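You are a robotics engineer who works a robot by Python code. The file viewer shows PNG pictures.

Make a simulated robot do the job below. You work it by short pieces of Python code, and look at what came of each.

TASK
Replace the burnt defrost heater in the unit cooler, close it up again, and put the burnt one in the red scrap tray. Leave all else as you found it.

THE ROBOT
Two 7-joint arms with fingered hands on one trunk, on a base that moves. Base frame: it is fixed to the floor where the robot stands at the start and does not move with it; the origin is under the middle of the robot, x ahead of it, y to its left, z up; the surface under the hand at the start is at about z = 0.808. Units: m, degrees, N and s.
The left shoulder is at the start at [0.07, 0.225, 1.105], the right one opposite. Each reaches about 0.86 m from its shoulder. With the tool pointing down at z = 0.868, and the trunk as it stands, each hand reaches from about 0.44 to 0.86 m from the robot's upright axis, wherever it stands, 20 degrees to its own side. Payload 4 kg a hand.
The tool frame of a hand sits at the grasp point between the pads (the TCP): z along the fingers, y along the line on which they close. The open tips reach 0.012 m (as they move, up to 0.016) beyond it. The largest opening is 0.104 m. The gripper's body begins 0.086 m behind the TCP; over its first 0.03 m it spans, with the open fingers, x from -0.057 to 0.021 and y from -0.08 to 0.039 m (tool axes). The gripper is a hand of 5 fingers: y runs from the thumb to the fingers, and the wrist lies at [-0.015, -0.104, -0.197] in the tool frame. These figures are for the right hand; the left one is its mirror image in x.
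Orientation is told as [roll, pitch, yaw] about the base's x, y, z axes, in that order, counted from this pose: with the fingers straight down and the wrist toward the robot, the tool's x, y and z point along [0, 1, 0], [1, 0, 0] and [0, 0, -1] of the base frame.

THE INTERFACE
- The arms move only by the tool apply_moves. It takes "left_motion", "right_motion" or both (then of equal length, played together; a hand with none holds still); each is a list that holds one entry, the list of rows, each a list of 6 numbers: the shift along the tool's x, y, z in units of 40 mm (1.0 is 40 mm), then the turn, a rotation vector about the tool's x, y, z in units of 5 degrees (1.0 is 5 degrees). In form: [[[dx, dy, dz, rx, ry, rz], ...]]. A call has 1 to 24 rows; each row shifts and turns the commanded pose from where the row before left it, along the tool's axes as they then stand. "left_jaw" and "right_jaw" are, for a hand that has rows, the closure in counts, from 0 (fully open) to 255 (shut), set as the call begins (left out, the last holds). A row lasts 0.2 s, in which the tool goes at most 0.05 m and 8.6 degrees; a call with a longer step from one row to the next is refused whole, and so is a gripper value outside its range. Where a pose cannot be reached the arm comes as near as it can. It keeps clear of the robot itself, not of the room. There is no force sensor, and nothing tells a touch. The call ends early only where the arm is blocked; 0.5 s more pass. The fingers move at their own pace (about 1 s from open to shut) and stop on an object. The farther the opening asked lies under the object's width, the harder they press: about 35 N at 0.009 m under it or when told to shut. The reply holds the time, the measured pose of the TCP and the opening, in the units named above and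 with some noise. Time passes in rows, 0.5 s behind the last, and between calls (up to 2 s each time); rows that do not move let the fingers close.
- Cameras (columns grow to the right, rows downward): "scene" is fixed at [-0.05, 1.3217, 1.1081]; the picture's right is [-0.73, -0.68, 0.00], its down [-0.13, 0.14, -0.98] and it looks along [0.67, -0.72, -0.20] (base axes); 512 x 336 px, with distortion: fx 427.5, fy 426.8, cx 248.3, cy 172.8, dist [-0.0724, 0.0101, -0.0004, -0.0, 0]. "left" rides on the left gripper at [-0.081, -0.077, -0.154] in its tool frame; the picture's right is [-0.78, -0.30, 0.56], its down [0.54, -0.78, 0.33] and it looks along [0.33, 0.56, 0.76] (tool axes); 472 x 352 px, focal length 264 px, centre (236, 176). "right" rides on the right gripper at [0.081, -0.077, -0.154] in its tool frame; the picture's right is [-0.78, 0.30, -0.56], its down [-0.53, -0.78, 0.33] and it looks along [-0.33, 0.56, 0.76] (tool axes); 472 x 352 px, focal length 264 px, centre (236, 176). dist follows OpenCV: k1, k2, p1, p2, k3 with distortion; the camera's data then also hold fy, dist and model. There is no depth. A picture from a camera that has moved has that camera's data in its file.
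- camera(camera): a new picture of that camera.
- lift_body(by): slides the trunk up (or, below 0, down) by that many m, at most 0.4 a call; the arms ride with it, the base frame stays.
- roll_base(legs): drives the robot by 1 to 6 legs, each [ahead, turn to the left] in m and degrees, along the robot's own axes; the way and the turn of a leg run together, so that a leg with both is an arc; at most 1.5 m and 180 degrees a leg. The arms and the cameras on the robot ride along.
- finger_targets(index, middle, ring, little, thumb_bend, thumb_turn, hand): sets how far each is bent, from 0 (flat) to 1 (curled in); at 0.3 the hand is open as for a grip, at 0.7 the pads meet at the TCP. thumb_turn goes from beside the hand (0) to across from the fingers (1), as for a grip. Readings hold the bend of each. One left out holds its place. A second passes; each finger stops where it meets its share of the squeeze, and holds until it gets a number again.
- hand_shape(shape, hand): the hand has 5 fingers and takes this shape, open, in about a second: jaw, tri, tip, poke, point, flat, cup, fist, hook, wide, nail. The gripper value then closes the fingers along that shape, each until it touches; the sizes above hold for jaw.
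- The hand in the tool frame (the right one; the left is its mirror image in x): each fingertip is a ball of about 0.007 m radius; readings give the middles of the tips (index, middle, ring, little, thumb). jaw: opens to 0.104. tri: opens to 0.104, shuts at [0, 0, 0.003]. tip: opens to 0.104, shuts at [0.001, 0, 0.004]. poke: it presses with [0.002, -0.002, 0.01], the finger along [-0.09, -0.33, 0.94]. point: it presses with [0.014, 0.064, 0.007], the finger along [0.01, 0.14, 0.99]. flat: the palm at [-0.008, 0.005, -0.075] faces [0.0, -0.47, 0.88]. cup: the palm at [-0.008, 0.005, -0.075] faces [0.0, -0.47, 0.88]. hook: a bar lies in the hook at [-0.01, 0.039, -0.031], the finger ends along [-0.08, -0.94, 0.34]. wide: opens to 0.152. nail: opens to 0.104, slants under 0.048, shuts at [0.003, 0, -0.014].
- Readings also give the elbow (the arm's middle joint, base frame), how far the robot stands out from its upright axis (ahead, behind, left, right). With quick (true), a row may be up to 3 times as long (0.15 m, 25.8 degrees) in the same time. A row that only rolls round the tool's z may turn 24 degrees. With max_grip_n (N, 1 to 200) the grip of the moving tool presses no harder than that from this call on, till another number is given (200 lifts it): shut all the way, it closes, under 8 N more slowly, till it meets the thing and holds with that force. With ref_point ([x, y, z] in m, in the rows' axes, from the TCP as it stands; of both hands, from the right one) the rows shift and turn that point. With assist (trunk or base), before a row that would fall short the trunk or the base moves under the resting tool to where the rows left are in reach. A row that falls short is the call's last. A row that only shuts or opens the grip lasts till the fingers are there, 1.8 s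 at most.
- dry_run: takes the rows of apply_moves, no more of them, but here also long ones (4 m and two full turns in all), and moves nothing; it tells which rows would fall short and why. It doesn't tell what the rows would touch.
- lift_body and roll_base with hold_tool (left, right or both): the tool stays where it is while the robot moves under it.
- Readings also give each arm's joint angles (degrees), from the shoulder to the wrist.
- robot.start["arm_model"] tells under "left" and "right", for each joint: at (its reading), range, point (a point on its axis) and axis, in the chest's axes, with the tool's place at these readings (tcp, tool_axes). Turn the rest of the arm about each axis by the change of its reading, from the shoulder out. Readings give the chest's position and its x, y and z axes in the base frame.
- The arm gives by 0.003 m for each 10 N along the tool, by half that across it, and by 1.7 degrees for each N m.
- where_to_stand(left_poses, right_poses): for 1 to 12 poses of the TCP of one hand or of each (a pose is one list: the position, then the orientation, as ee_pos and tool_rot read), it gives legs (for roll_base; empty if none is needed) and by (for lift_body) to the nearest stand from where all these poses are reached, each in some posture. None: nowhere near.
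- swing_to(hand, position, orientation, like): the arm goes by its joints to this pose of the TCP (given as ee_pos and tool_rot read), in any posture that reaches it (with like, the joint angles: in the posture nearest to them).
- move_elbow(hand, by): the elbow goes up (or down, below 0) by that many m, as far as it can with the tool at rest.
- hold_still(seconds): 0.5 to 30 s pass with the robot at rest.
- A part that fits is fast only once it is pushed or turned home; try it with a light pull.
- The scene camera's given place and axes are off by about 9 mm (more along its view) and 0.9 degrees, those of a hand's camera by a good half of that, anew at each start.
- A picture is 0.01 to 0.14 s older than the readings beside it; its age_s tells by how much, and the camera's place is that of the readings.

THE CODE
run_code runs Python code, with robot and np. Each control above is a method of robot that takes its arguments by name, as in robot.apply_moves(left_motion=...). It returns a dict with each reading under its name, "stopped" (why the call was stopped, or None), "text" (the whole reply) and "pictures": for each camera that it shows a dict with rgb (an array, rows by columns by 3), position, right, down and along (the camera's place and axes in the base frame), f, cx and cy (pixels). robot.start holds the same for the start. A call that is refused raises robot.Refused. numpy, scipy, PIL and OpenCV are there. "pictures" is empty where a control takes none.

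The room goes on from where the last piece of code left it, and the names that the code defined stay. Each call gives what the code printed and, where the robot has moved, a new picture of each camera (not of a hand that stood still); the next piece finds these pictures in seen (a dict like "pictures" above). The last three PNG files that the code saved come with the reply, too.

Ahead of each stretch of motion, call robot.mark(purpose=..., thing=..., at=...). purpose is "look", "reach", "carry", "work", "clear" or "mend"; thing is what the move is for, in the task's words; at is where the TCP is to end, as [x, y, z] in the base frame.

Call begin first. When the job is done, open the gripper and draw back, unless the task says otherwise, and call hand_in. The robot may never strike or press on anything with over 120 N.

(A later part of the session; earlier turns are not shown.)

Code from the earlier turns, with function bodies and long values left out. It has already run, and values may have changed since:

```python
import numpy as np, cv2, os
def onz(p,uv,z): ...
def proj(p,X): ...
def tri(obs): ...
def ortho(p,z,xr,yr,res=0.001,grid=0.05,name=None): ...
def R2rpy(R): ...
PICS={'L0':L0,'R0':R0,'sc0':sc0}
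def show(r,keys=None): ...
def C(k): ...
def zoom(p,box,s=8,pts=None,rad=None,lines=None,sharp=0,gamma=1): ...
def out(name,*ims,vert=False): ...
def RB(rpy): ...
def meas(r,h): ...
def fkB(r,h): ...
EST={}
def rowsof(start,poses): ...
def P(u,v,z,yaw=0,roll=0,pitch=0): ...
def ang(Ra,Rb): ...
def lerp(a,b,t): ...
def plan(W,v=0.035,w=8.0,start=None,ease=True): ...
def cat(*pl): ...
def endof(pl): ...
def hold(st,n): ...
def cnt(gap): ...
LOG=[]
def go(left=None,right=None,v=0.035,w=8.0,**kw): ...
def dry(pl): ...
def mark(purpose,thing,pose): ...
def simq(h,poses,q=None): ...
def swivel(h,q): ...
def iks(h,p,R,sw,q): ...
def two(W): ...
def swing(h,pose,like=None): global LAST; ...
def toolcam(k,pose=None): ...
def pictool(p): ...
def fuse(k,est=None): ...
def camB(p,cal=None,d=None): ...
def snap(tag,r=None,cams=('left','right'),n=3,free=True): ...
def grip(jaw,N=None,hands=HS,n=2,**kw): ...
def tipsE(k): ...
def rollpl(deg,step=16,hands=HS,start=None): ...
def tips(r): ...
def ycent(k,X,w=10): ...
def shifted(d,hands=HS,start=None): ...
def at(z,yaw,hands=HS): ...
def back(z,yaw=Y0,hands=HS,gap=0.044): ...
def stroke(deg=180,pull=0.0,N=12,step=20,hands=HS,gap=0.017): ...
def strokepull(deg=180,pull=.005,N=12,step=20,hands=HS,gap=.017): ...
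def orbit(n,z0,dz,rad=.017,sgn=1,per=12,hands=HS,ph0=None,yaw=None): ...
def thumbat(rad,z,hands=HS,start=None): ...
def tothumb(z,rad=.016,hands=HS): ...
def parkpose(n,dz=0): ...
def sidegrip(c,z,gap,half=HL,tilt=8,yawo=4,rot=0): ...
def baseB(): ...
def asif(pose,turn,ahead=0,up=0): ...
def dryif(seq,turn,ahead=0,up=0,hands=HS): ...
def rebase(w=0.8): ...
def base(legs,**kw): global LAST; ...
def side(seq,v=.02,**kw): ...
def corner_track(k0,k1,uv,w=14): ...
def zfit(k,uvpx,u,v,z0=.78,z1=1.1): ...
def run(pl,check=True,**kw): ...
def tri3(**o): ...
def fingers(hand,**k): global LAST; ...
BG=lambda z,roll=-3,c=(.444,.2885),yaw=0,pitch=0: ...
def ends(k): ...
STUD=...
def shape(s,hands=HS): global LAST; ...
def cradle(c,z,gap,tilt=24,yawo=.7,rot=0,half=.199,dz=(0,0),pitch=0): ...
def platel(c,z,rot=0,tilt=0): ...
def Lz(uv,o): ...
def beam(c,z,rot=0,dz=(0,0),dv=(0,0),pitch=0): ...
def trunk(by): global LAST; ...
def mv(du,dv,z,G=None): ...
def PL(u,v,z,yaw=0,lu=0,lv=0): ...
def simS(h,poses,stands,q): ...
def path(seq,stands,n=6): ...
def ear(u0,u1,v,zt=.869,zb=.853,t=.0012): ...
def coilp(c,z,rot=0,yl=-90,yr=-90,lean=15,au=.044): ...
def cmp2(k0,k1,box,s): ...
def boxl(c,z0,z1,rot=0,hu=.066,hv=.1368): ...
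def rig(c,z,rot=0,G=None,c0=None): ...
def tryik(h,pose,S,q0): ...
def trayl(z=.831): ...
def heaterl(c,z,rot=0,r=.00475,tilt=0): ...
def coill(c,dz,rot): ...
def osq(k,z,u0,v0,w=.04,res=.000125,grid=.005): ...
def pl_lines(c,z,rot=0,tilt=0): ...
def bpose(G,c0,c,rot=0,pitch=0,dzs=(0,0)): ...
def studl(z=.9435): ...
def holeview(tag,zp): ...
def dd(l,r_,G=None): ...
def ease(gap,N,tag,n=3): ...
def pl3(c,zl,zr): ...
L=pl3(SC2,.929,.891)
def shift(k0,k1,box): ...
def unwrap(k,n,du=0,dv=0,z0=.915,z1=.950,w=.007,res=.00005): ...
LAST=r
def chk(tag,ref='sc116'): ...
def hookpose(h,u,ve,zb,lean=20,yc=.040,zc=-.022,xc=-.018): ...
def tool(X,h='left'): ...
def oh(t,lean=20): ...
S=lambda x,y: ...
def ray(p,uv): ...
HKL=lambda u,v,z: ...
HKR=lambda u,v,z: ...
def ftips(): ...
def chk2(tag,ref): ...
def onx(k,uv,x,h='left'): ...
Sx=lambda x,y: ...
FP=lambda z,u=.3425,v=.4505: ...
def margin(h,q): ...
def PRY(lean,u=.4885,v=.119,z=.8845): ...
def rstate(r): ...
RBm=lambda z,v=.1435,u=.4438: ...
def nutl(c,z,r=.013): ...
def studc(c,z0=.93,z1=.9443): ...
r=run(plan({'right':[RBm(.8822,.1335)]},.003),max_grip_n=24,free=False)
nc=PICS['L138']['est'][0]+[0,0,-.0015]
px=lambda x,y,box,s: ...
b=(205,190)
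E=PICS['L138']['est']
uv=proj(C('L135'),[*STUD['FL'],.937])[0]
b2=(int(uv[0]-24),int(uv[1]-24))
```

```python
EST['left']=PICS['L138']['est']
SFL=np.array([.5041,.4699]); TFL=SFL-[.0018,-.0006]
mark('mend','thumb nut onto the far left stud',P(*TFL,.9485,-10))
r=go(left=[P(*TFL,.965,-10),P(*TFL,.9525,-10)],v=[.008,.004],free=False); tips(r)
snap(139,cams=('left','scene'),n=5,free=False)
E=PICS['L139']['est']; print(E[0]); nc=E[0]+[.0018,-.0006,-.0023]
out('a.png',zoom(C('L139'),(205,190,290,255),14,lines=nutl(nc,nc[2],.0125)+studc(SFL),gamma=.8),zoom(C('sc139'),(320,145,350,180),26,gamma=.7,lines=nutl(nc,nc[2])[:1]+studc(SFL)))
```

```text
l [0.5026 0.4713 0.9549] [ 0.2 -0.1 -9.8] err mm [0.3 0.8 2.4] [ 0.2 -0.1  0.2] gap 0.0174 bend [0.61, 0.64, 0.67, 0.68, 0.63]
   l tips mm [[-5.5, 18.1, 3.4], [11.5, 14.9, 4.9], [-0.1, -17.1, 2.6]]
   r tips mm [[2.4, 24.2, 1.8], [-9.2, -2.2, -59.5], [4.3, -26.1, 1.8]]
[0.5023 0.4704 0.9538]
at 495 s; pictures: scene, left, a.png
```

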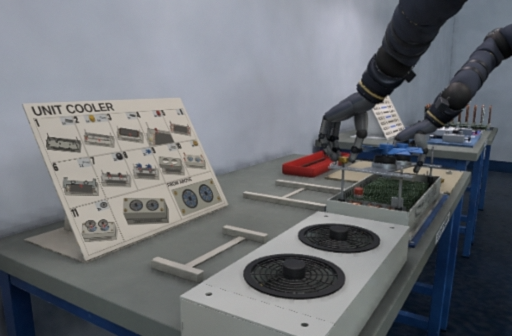

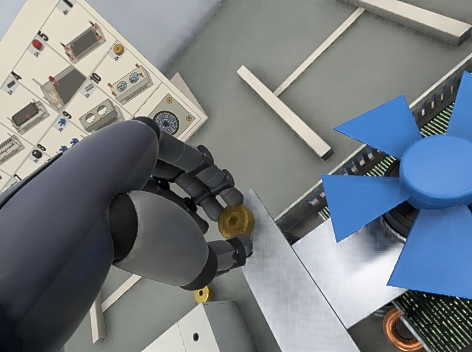

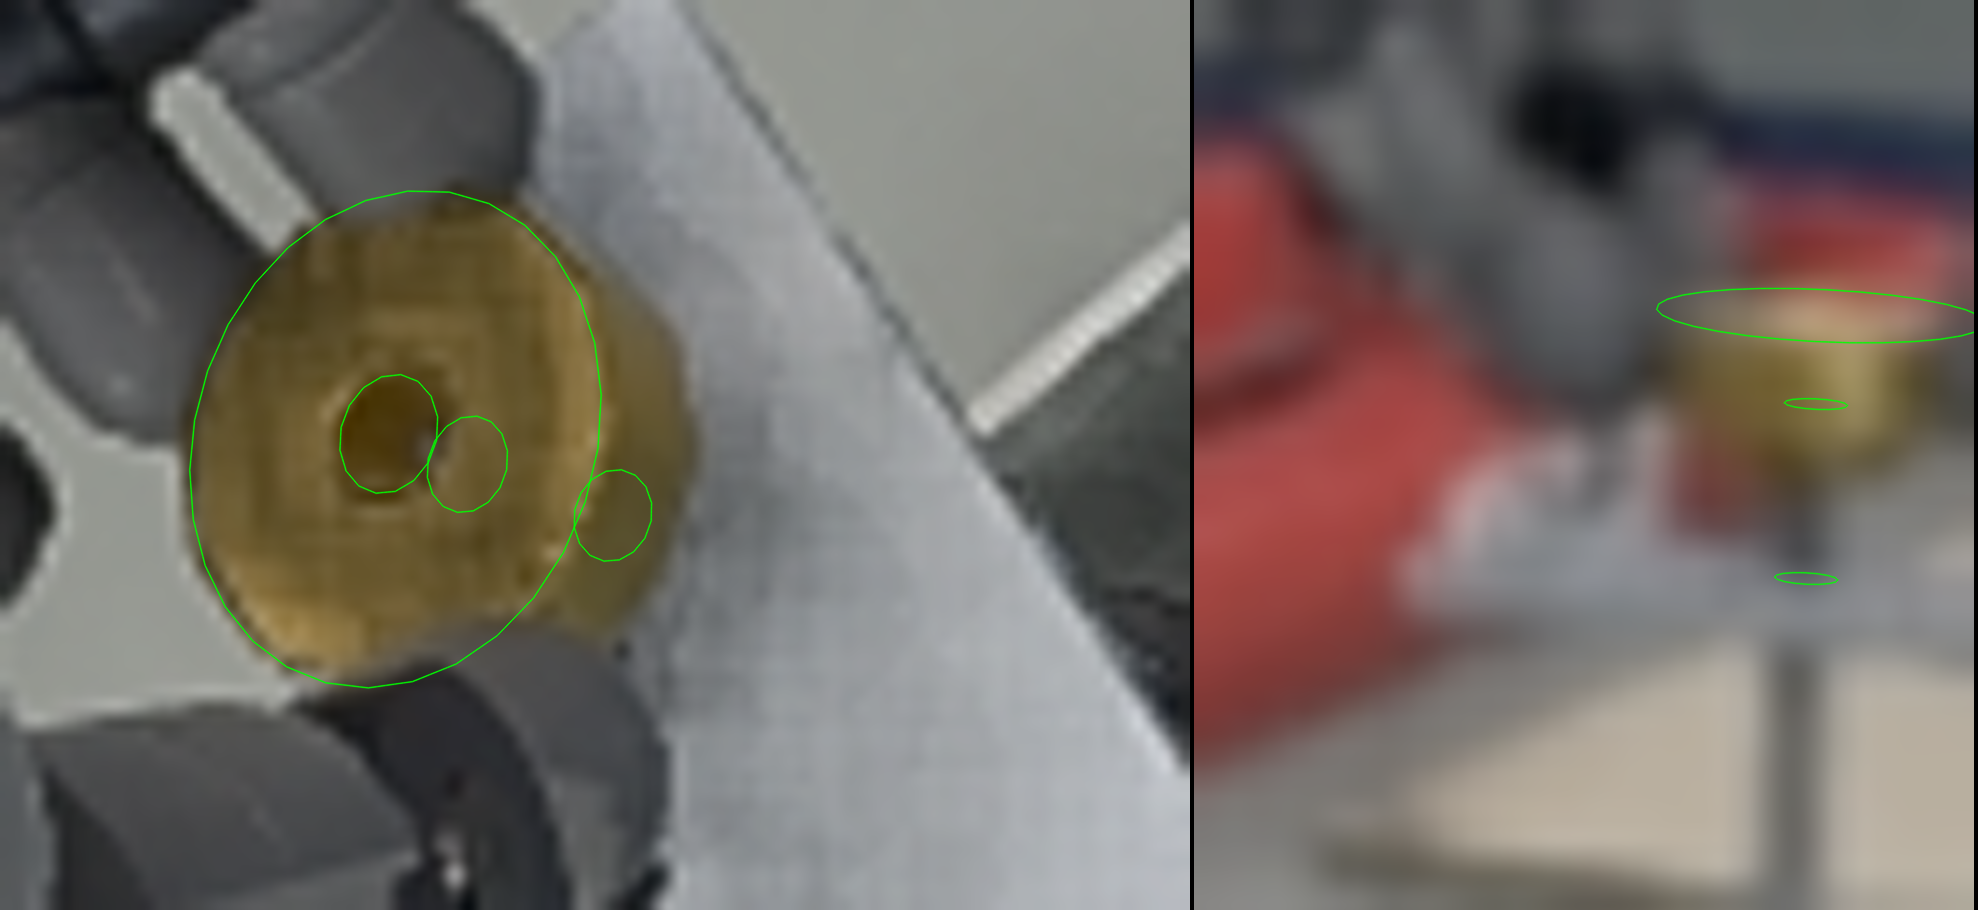

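```python
def NP(c,z,yaw,off=(0,0)):
    R=RB([0,0,yaw]); return (np.r_[c,z]-R@np.array([off[0],off[1],0]),R)
def arcs(c,z0,z1,y0,y1,off=(0,0),step=20):
    T=abs(y1-y0)/step; N=int(np.ceil(T+1-1e-6)); st=np.ones(N); st[0]=st[-1]=.5; s=np.cumsum(st)/st.sum()
    return [NP(c,z0+(z1-z0)*x,y0+(y1-y0)*x,off) for x in s]
mark('mend','thumb nut: screw it down on the high corner of the fan bridge',P(*SFL,.946,-80))
off=(-.0003,.0018)
pl={'left':[NP(SFL,.9505,-10,off),NP(SFL,.9475,-10,off),NP(SFL,.9455,-10,off)]+arcs(SFL,.9455,.9452,-10,-82,off,step=8.4)}
r=run(pl,free=False); tips(r)
snap(140,cams=('left','scene'),n=5,free=False)
E=PICS['L140']['est']; print(E[0]); nc=np.r_[SFL,.946]
out('a.png',zoom(C('L140'),(205,190,290,255),14,lines=nutl(nc,nc[2],.0125)+studc(SFL),gamma=.8),zoom(C('sc140'),(320,145,350,180),26,gamma=.7,lines=nutl(nc,nc[2])[:1]+studc(SFL)))
out('b.png',cv2.resize(PICS['L140']['rgb'],None,fx=3,fy=3,interpolation=cv2.INTER_CUBIC))
```

```text
l [0.5048 0.4726 0.9467] [  0.1   0.  -81.9] err mm [0.6 0.9 1.5] [ 0.  -0.1  0.1] gap 0.0182 bend [0.62, 0.64, 0.67, 0.68, 0.63]
   l tips mm [[-5.5, 18.1, 3.4], [11.5, 14.9, 4.9], [-0.1, -17.1, 2.6]]
   r tips mm [[2.4, 24.2, 1.8], [-9.2, -2.2, -59.5], [4.3, -26.1, 1.8]]
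[0.5041 0.4715 0.9469]
at 498 s; pictures: scene, left, a.png, b.png
```

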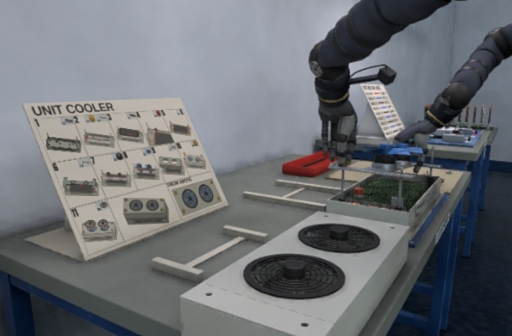

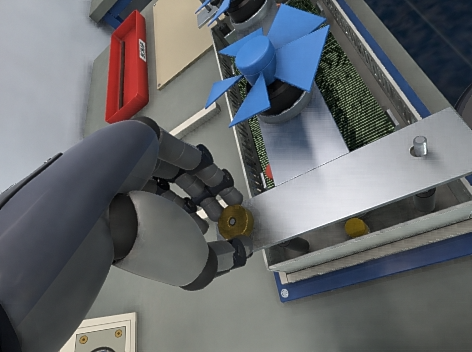

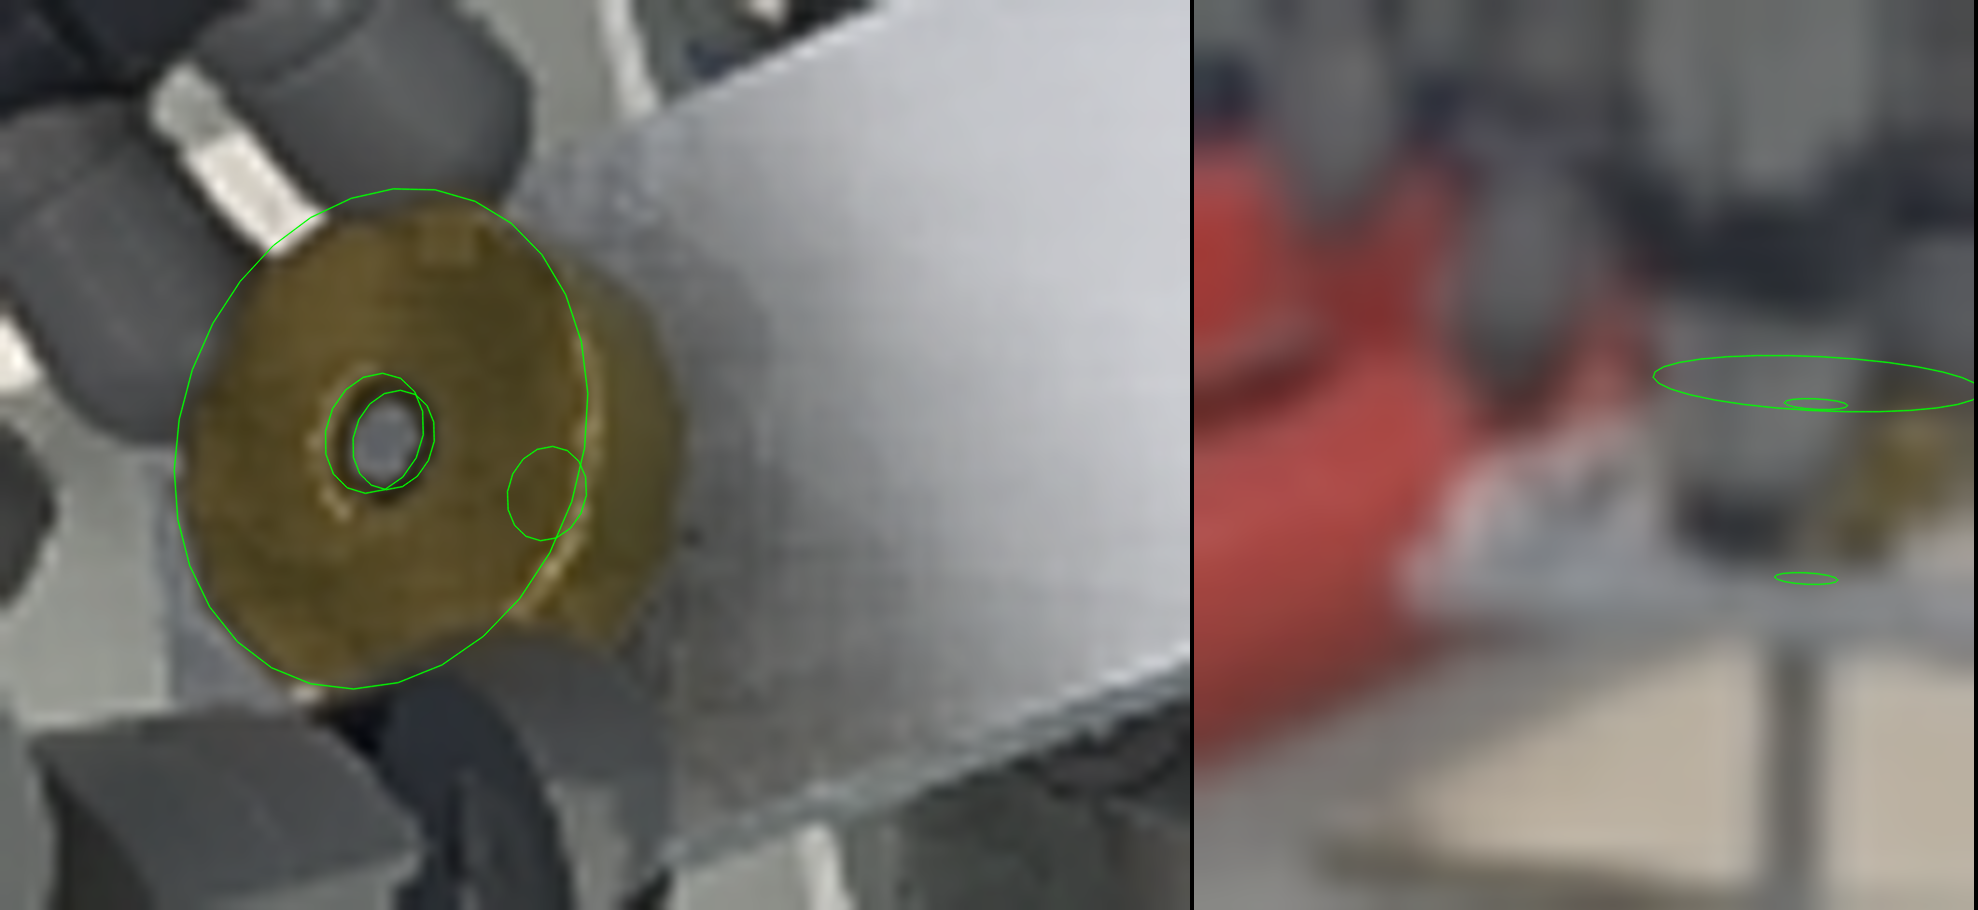

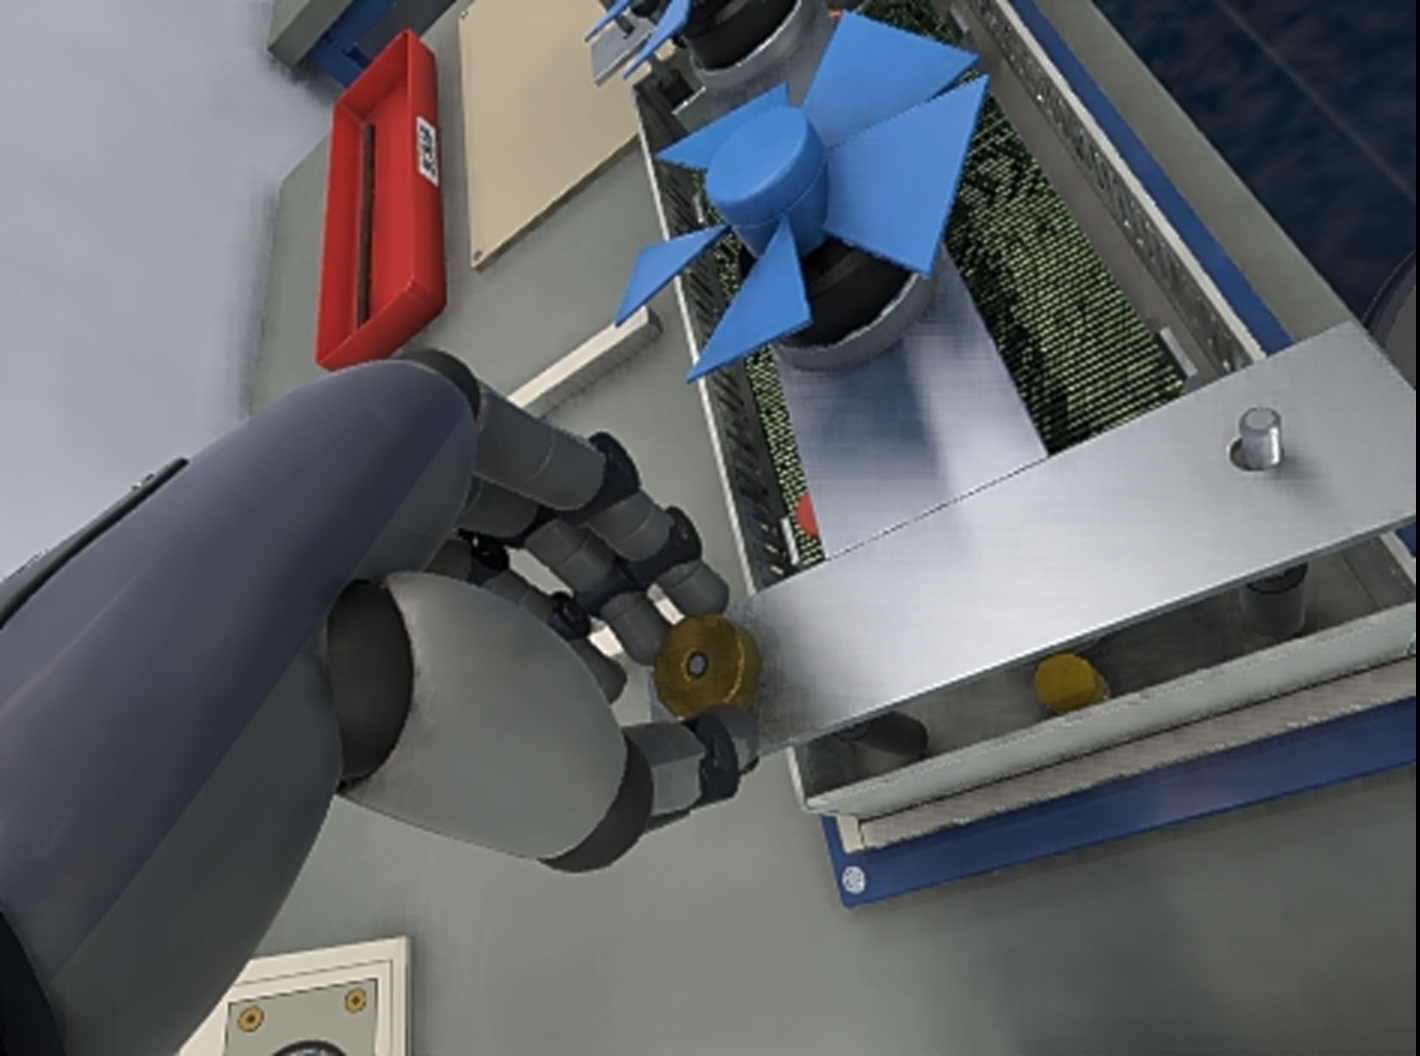

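```python
CUR={'left':'FL'}
def nstroke(c,z,y0=85,y1=-82,N=14,push=.001,h='left',back=23.5,step=18,dz=0):
    yc=R2rpy(EST[h][1])[2]; cur=EST[h]
    p0=NP(c,z,yc)
    pl=hold({h:cur},1); 
    if np.linalg.norm(p0[0]-cur[0])>.0004: pl=cat(pl,{h:[(p0[0],cur[1])]})
    pl=cat(pl,rollpl(y0-yc,back,(h,),endof(pl)))
    r=run(pl,jaw=cnt(.044),free=True,quiet=True)
    st={h:EST[h]}; pl=hold(st,1); pl=cat(pl,{h:[(np.r_[c,z-push],st[h][1])]}); pl=cat(pl,rollpl(y1-y0,step,(h,),endof(pl)))
    return run(pl,jaw=cnt(.017),max_grip_n=N,free=False)
def look(tag,ref='140'):
    snap(tag,cams=('left','right','scene'),n=5,free=False); o=[]
    for nm,b in (('FLtip',(327,164,335,172)),('NLbar',(400,173,416,181)),('NRbar',(429,162,445,170)),('panL',(324,196,345,212)),('spacerNR',(426,173,436,186))):
        try: o.append((nm,shift('sc'+ref,'sc%s'%tag,b)[1]))
        except Exception: o.append((nm,None))
    print(*o); k='L%s'%tag; nc=np.r_[SFL,.9446]
    out('a.png',zoom(C(k),(205,190,290,255),10,lines=nutl(nc,nc[2],.0125)+studc(SFL)[:1],gamma=.8),zoom(C('sc%s'%tag),(320,150,350,175),26,gamma=.7,lines=L[:1]))
    out('b.png',*[zoom(C(kk),(225,312,325,352),16,gamma=.7) for kk in ('R138','R%s'%tag)],vert=True)
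SFL=np.array([.5041,.4702])
mark('mend','thumb nut: screw it down on the high corner of the fan bridge',P(*SFL,.945,-82))
for i in range(2):
    r=nstroke(SFL,.9458); tips(r)
look(141)
```

```text
l [0.5043 0.4704 0.9468] [  0.3  -0.2 -81.6] err mm [0.2 0.2 2. ] [-0.2 -0.2  0.3] gap 0.0182 bend [0.62, 0.64, 0.66, 0.66, 0.63]
   l tips mm [[-6.4, 17.1, 3.8], [10.9, 15.3, 3.4], [-0.9, -16.5, 3.0]]
   r tips mm [[2.3, 22.3, 1.5], [-9.2, -2.2, -59.5], [3.0, -26.2, 2.7]]
l [0.5029 0.4693 0.9457] [ -0.1   0.1 -81.8] err mm [-1.2 -0.9  0.9] [0.  0.3 0.1] gap 0.0192 bend [0.63, 0.64, 0.68, 0.68, 0.61]
   l tips mm [[-6.9, 15.8, 3.6], [11.0, 15.2, 3.8], [-1.4, -17.7, 3.7]]
   r tips mm [[1.9, 23.0, 3.2], [-9.2, -2.2, -59.5], [3.0, -26.2, 2.7]]
('FLtip', array([0.04, 0.04])) ('NLbar', array([-0.24, -0.01])) ('NRbar', array([0.05, 0.02])) ('panL', array([0.07, 0.01])) ('spacerNR', array([-0.02, -0.07]))
at 514 s; pictures: scene, a.png, b.png
```

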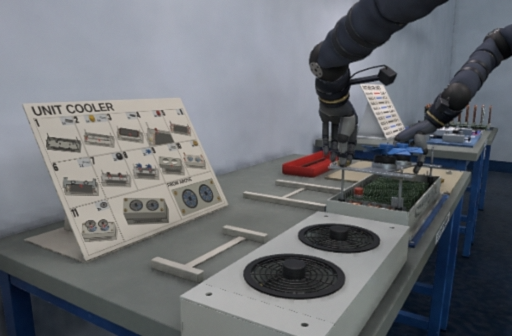

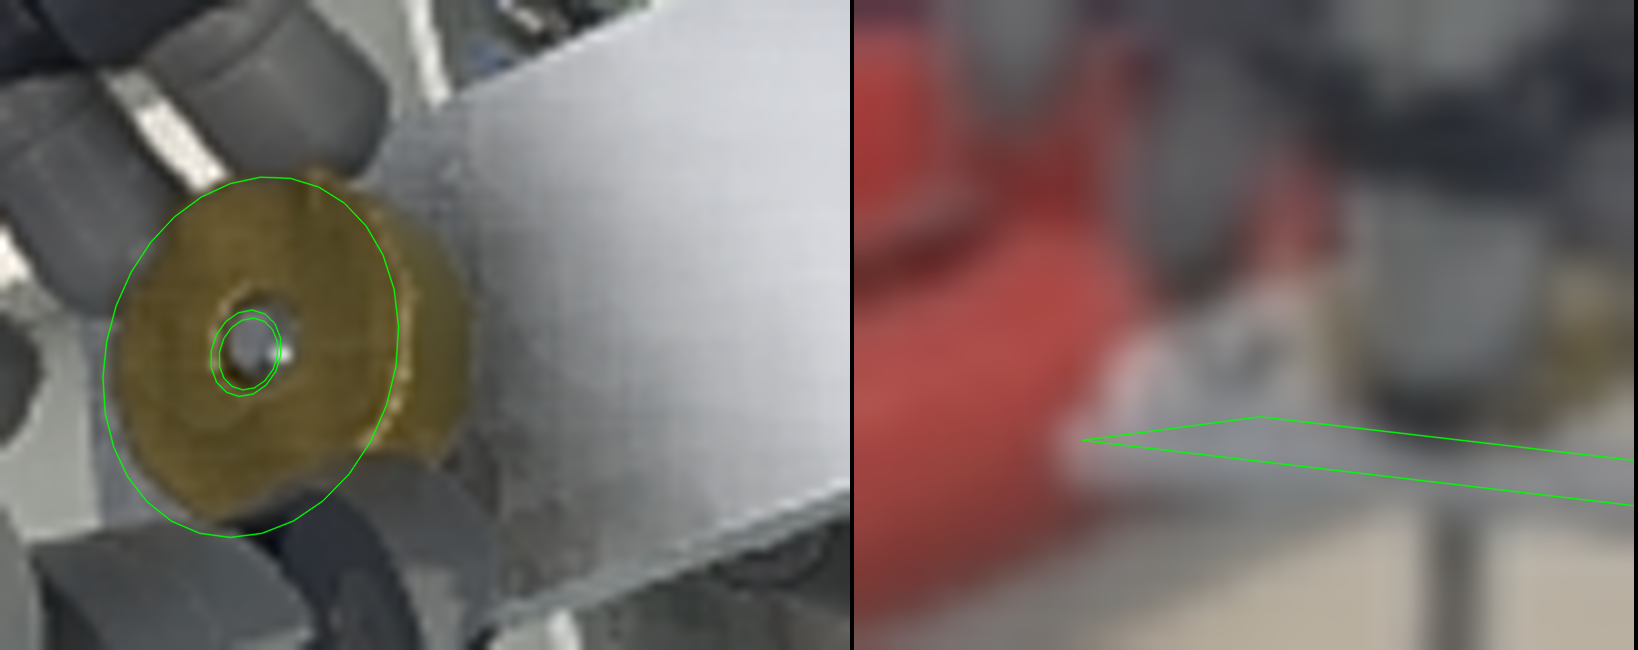

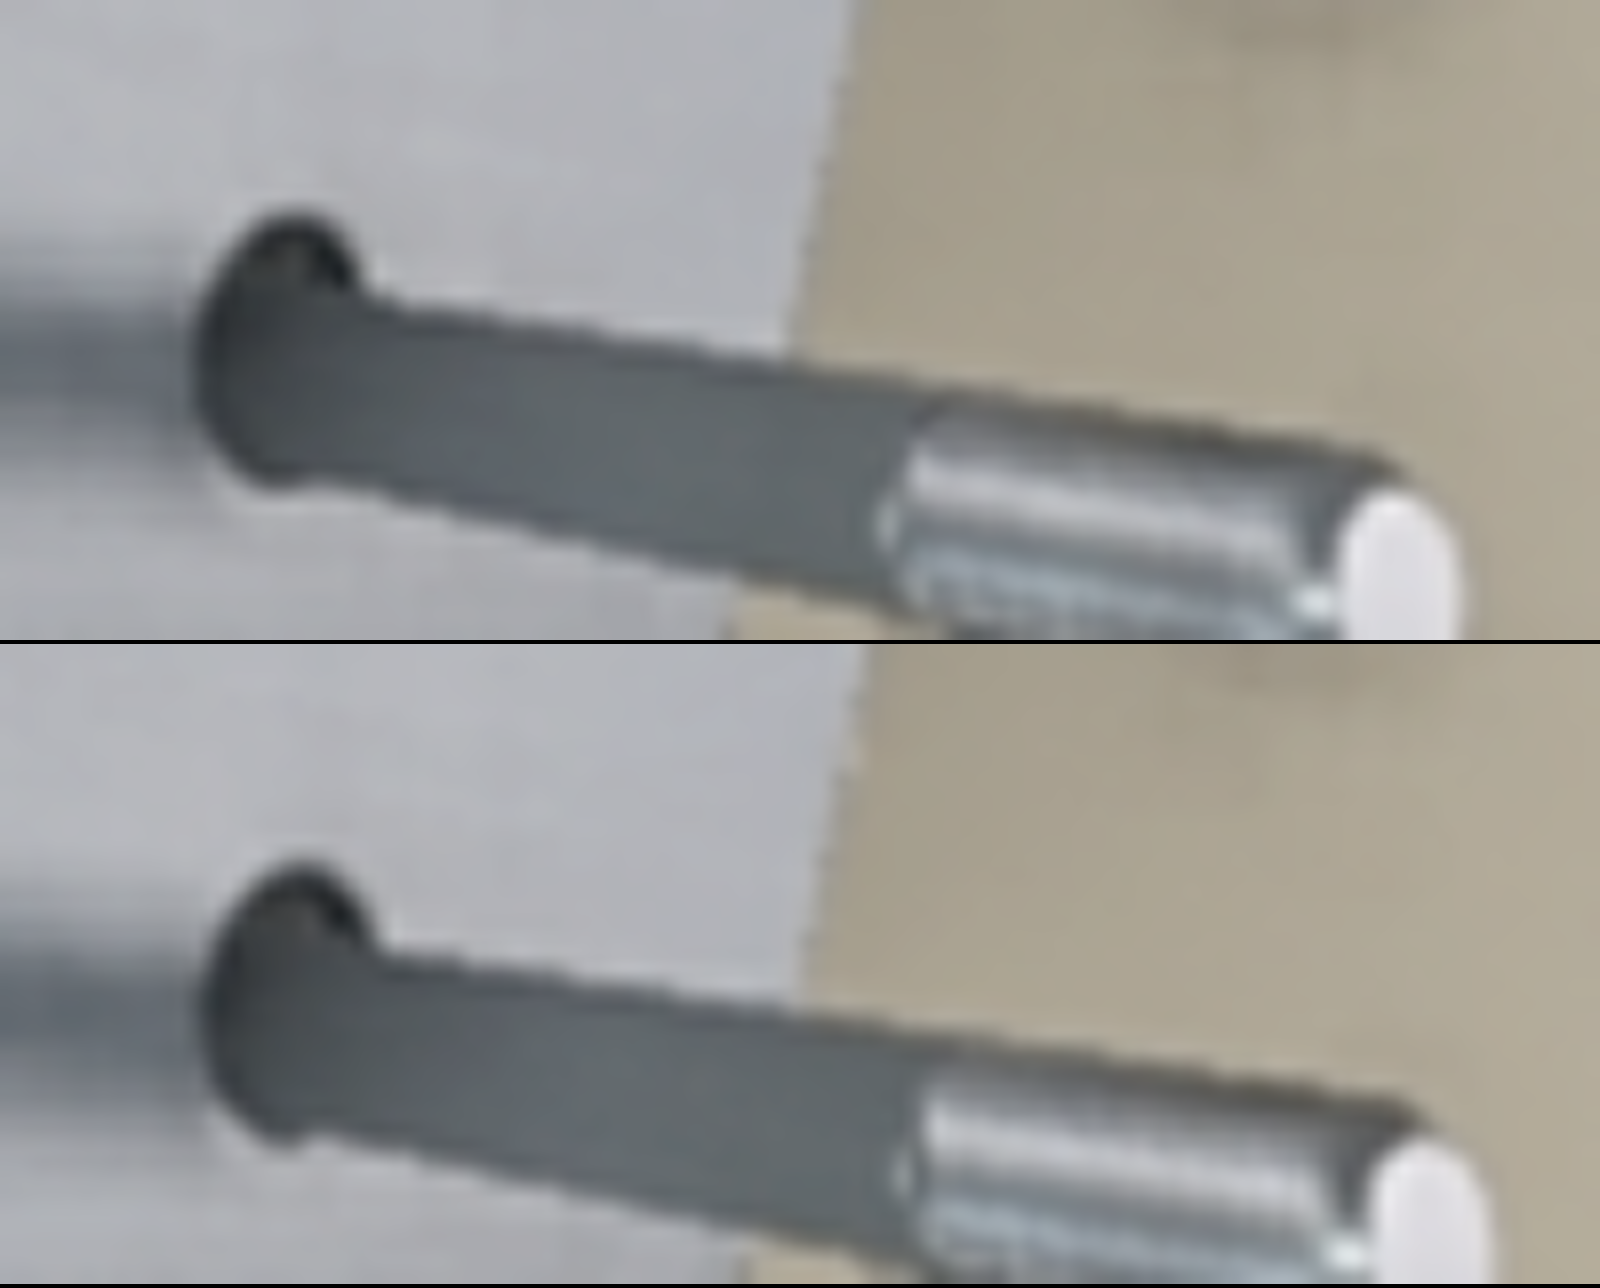

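```python
print('right',meas(LAST,'right')[0]-EST['right'][0],LAST['right_finger_gap'])
def nstroke(c,z,y0=85,y1=-82,N=14,push=.001,h='left',back=23.5,step=18):
    yc=R2rpy(EST[h][1])[2]; cur=EST[h]
    pl={h:[(np.r_[c,z],cur[1])]}
    pl=cat(pl,rollpl(y0-yc,back,(h,),endof(pl)))
    r=run(pl,check=False,jaw=cnt(.044),free=True,quiet=True)
    st={h:EST[h]}; pl=hold(st,1); pl=cat(pl,{h:[(np.r_[c,z-push],st[h][1])]}); pl=cat(pl,rollpl(y1-y0,step,(h,),endof(pl)))
    return run(pl,check=False,jaw=cnt(.017),max_grip_n=N,free=False)
def sc_sh(tag,ref='140'):
    snap(tag,cams=('scene',),n=6,free=False); o=[]
    for nm,b in (('FLtip',(327,164,335,172)),('FLbar',(350,168,362,175)),('NLbar',(400,173,416,181)),('NRbar',(429,162,445,170)),('spacerNR',(426,173,436,186))):
        try: o.append((nm,shift('sc'+ref,'sc%s'%tag,b)[1]))
        except Exception: o.append((nm,None))
    print(*o)
for i,z in enumerate((.9452,.9449)):
    r=nstroke(SFL,z); print(r['t'],'right',np.round((meas(r,'right')[0]-EST['right'][0])*1000,1),r['right_finger_gap']); sc_sh('142_%d'%i)
look(142)
```

```text
right [ 0.0003  0.0051 -0.0024] 0.0386
l [0.5019 0.4717 0.9457] [  0.2   0.1 -82.2] err mm [-2.2  1.5  1.5] [ 0.1 -0.  -0.2] gap 0.0207 bend [0.64, 0.64, 0.67, 0.66, 0.63]
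522.0 right [ 1.   3.9 -1. ] 0.0381
('FLtip', array([0.1 , 0.03])) ('FLbar', array([0.03, 0.07])) ('NLbar', array([-0.41,  0.02])) ('NRbar', array([-0.02, -0.02])) ('spacerNR', array([ 0.02, -0.13]))
l [0.4985 0.4682 0.9441] [  0.1  -0.1 -82. ] err mm [-5.6 -2.   0.2] [-0.1  0.1 -0. ] gap 0.017 bend [0.68, 0.64, 0.68, 0.68, 0.64]
530.1 right [-1.1  4.6 -1.3] 0.038
('FLtip', array([0.15, 0.06])) ('FLbar', array([-0.14, -0.03])) ('NLbar', array([-0.35,  0.01])) ('NRbar', array([0.23, 0.07])) ('spacerNR', array([0.42, 0.01]))
('FLtip', array([0.13, 0.06])) ('NLbar', array([-0.36,  0.01])) ('NRbar', array([0.2 , 0.07])) ('panL', array([0.12, 0.08])) ('spacerNR', array([0.41, 0.02]))
at 530 s; pictures: scene, left, a.png, b.png
```

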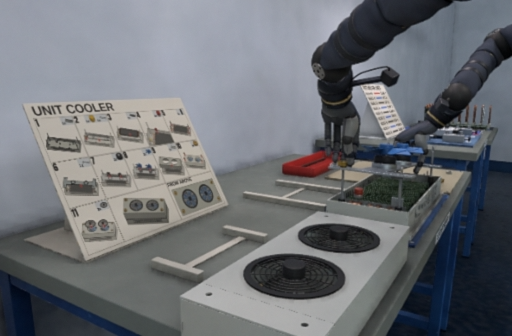

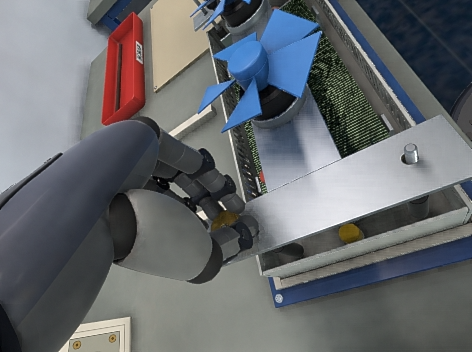

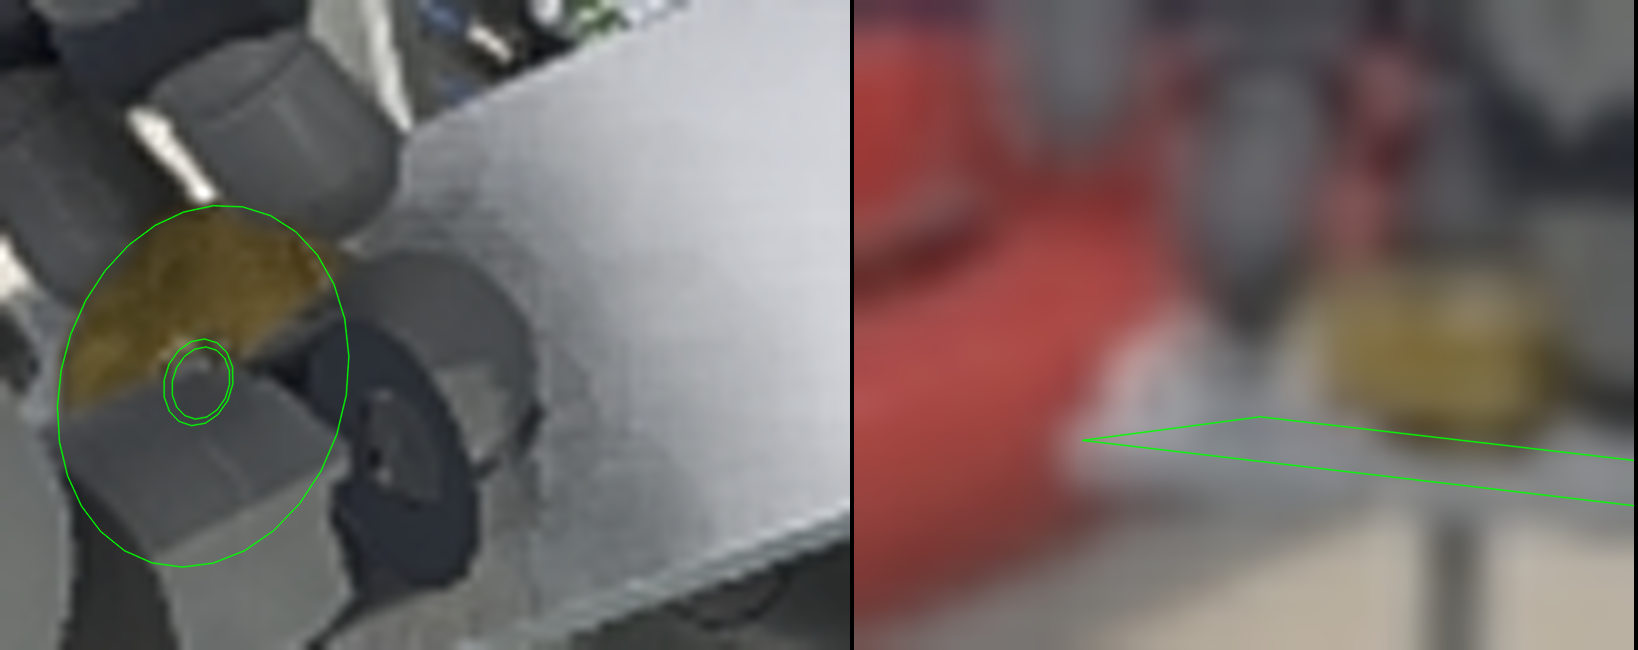

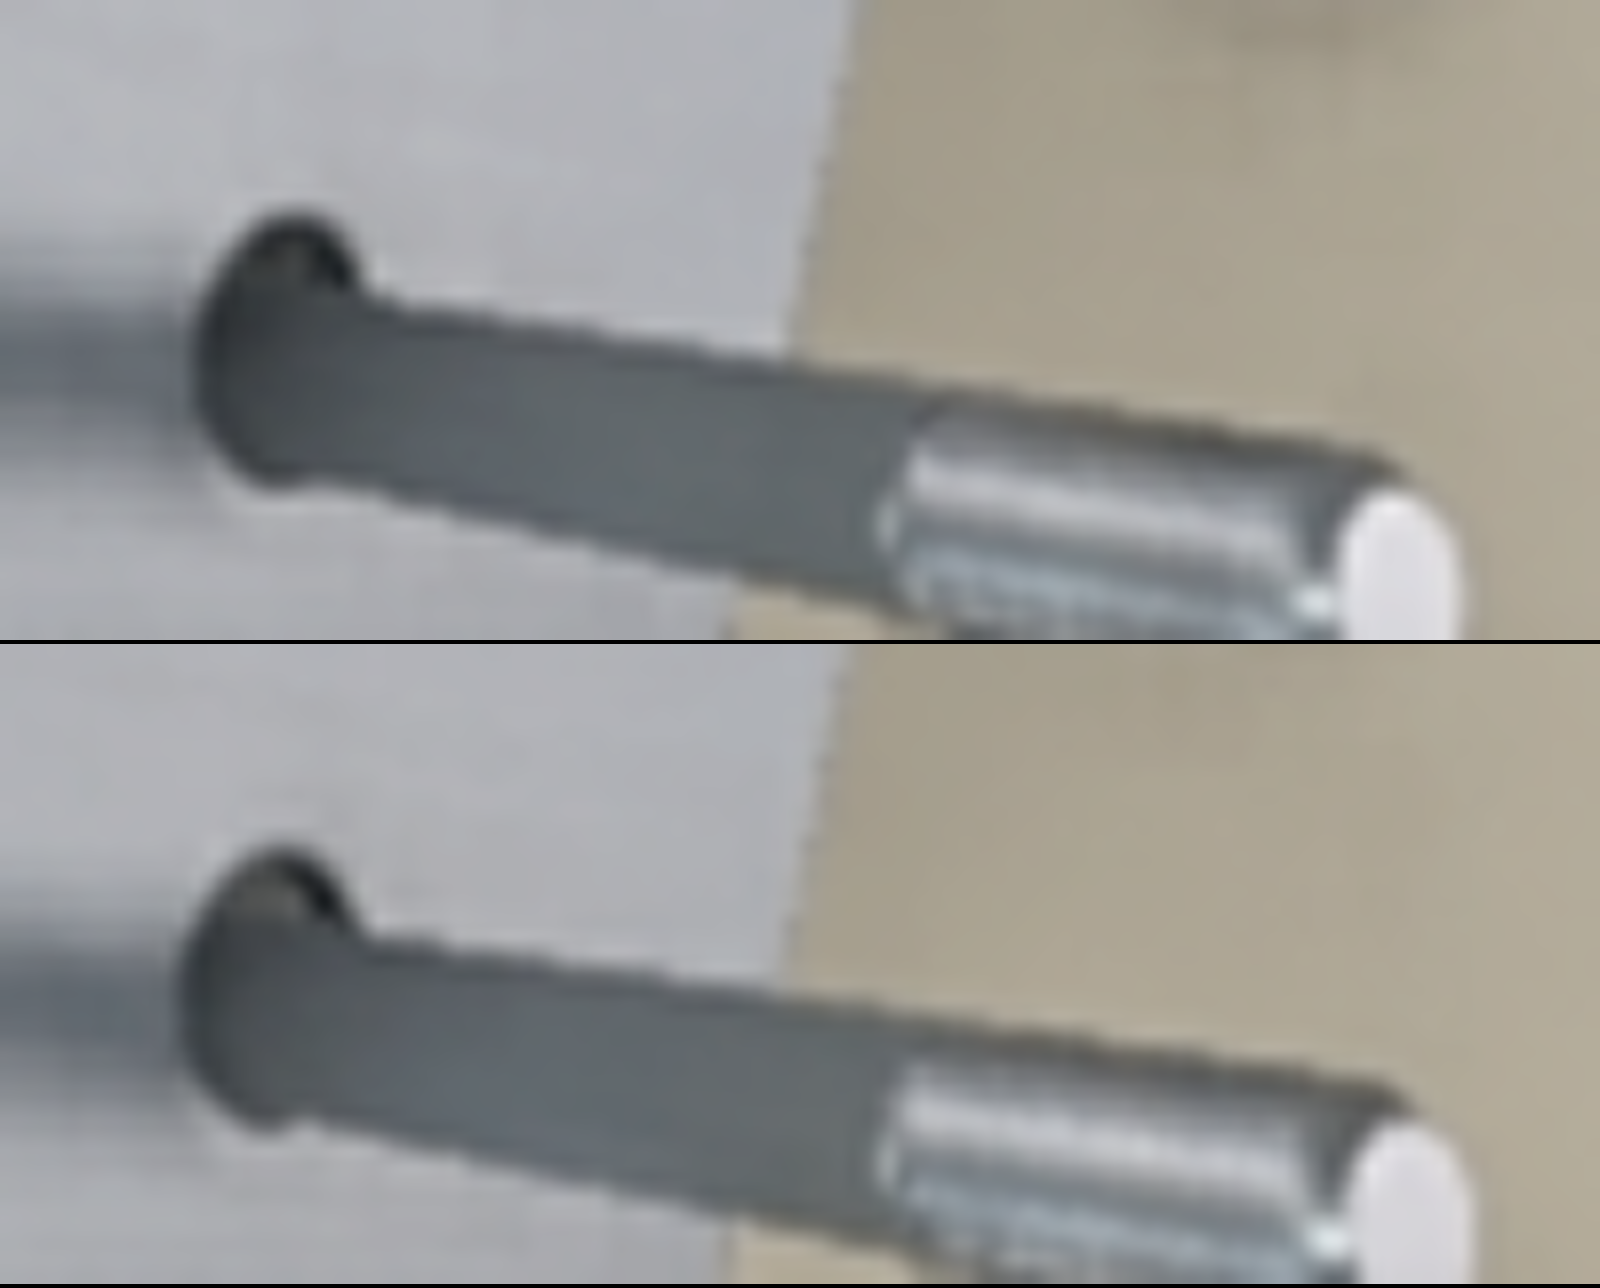

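```python
for e,r_ in LOG[-8:]:
    m=meas(r_,'left'); print(r_['t'],np.round(e['left'][0]*1000,1),np.round((m[0]-e['left'][0])*1000,1),np.round(R2rpy(m[1]),1),np.round(np.array(r_['left_fingertips'])[[0,1,2,4]]*1000,1).tolist(),r_['left_bend'][4:])
mark('mend','thumb nut: let go and look',EST['left'])
r=run(hold({'left':EST['left']},2),check=False,jaw=cnt(.046),free=False); tips(r)
look(143)
out('c.png',zoom(C('L143'),(180,160,310,290),10,gamma=.7))
```

```text
501.9 [504.1 470.2 945.8] [-0.5 -0.4  1.1] [-0.3 -0.2 85.3] [[-6.1, 29.1, 3.4], [10.5, 28.8, 4.0], [27.3, 29.6, -0.8], [0.3, -30.0, 2.4]] [0.54, 1.0]
505.8 [504.1 470.2 944.8] [0.2 0.2 2. ] [  0.3  -0.2 -81.6] [[-6.4, 17.1, 3.8], [10.9, 15.3, 3.4], [26.8, 11.5, -0.1], [-0.9, -16.5, 3.0]] [0.63, 1.0]
509.8 [504.1 470.2 945.8] [ 1.9 -1.2  0.9] [-0.4 -0.1 85.4] [[-5.6, 28.7, 4.2], [10.7, 29.6, 3.9], [27.9, 29.9, -0.1], [-0.5, -30.2, 2.9]] [0.51, 1.0]
513.8 [504.1 470.2 944.8] [-1.2 -0.9  0.9] [ -0.1   0.1 -81.8] [[-6.9, 15.8, 3.6], [11.0, 15.2, 3.8], [26.3, 9.6, 1.1], [-1.4, -17.7, 3.7]] [0.61, 1.0]
518.0 [504.1 470.2 945.2] [-0.2 -1.5  1.9] [-0.2 -0.1 84.9] [[-5.9, 28.7, 3.7], [11.2, 29.8, 4.4], [26.6, 29.3, 1.4], [0.0, -29.9, 2.8]] [0.53, 1.0]
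522.0 [504.1 470.2 944.2] [-2.2  1.5  1.5] [  0.2   0.1 -82.2] [[-6.4, 15.7, 3.0], [11.2, 16.4, 2.7], [27.2, 12.5, 0.0], [-5.5, -15.8, 2.1]] [0.63, 0.99]
525.9 [504.1 470.2 944.9] [ 1.4 -0.  -0.4] [-0.4 -0.1 85. ] [[-6.5, 28.6, 4.6], [12.1, 29.1, 4.5], [27.3, 28.2, -0.4], [0.1, -30.8, 2.6]] [0.51, 1.0]
530.1 [504.1 470.2 943.9] [-5.6 -2.   0.2] [  0.1  -0.1 -82. ] [[-6.1, 10.6, 3.7], [12.4, 16.4, 3.2], [27.3, 11.3, 0.8], [-10.2, -9.0, -0.3]] [0.64, 0.97]
l [0.5027 0.4703 0.9457] [  0.3   0.1 -82. ] err mm [-1.4  0.1  1.8] [ 0.1 -0.1  0. ] gap 0.0462 bend [0.52, 0.52, 0.52, 0.53, 0.52]
   l tips mm [[-6.3, 30.8, 4.1], [11.6, 29.7, 3.6], [0.5, -31.1, 2.6]]
   r tips mm [[3.0, 22.5, 1.8], [-9.2, -2.2, -59.5], [4.4, -25.5, 2.8]]
('FLtip', array([ 0.17, -0.05])) ('NLbar', array([-0.54,  0.04])) ('NRbar', array([0.18, 0.04])) ('panL', array([ 0.04, -0.02])) ('spacerNR', array([ 0.4 , -0.05]))
at 531 s; pictures: scene, left, a.png, b.png, c.png
```

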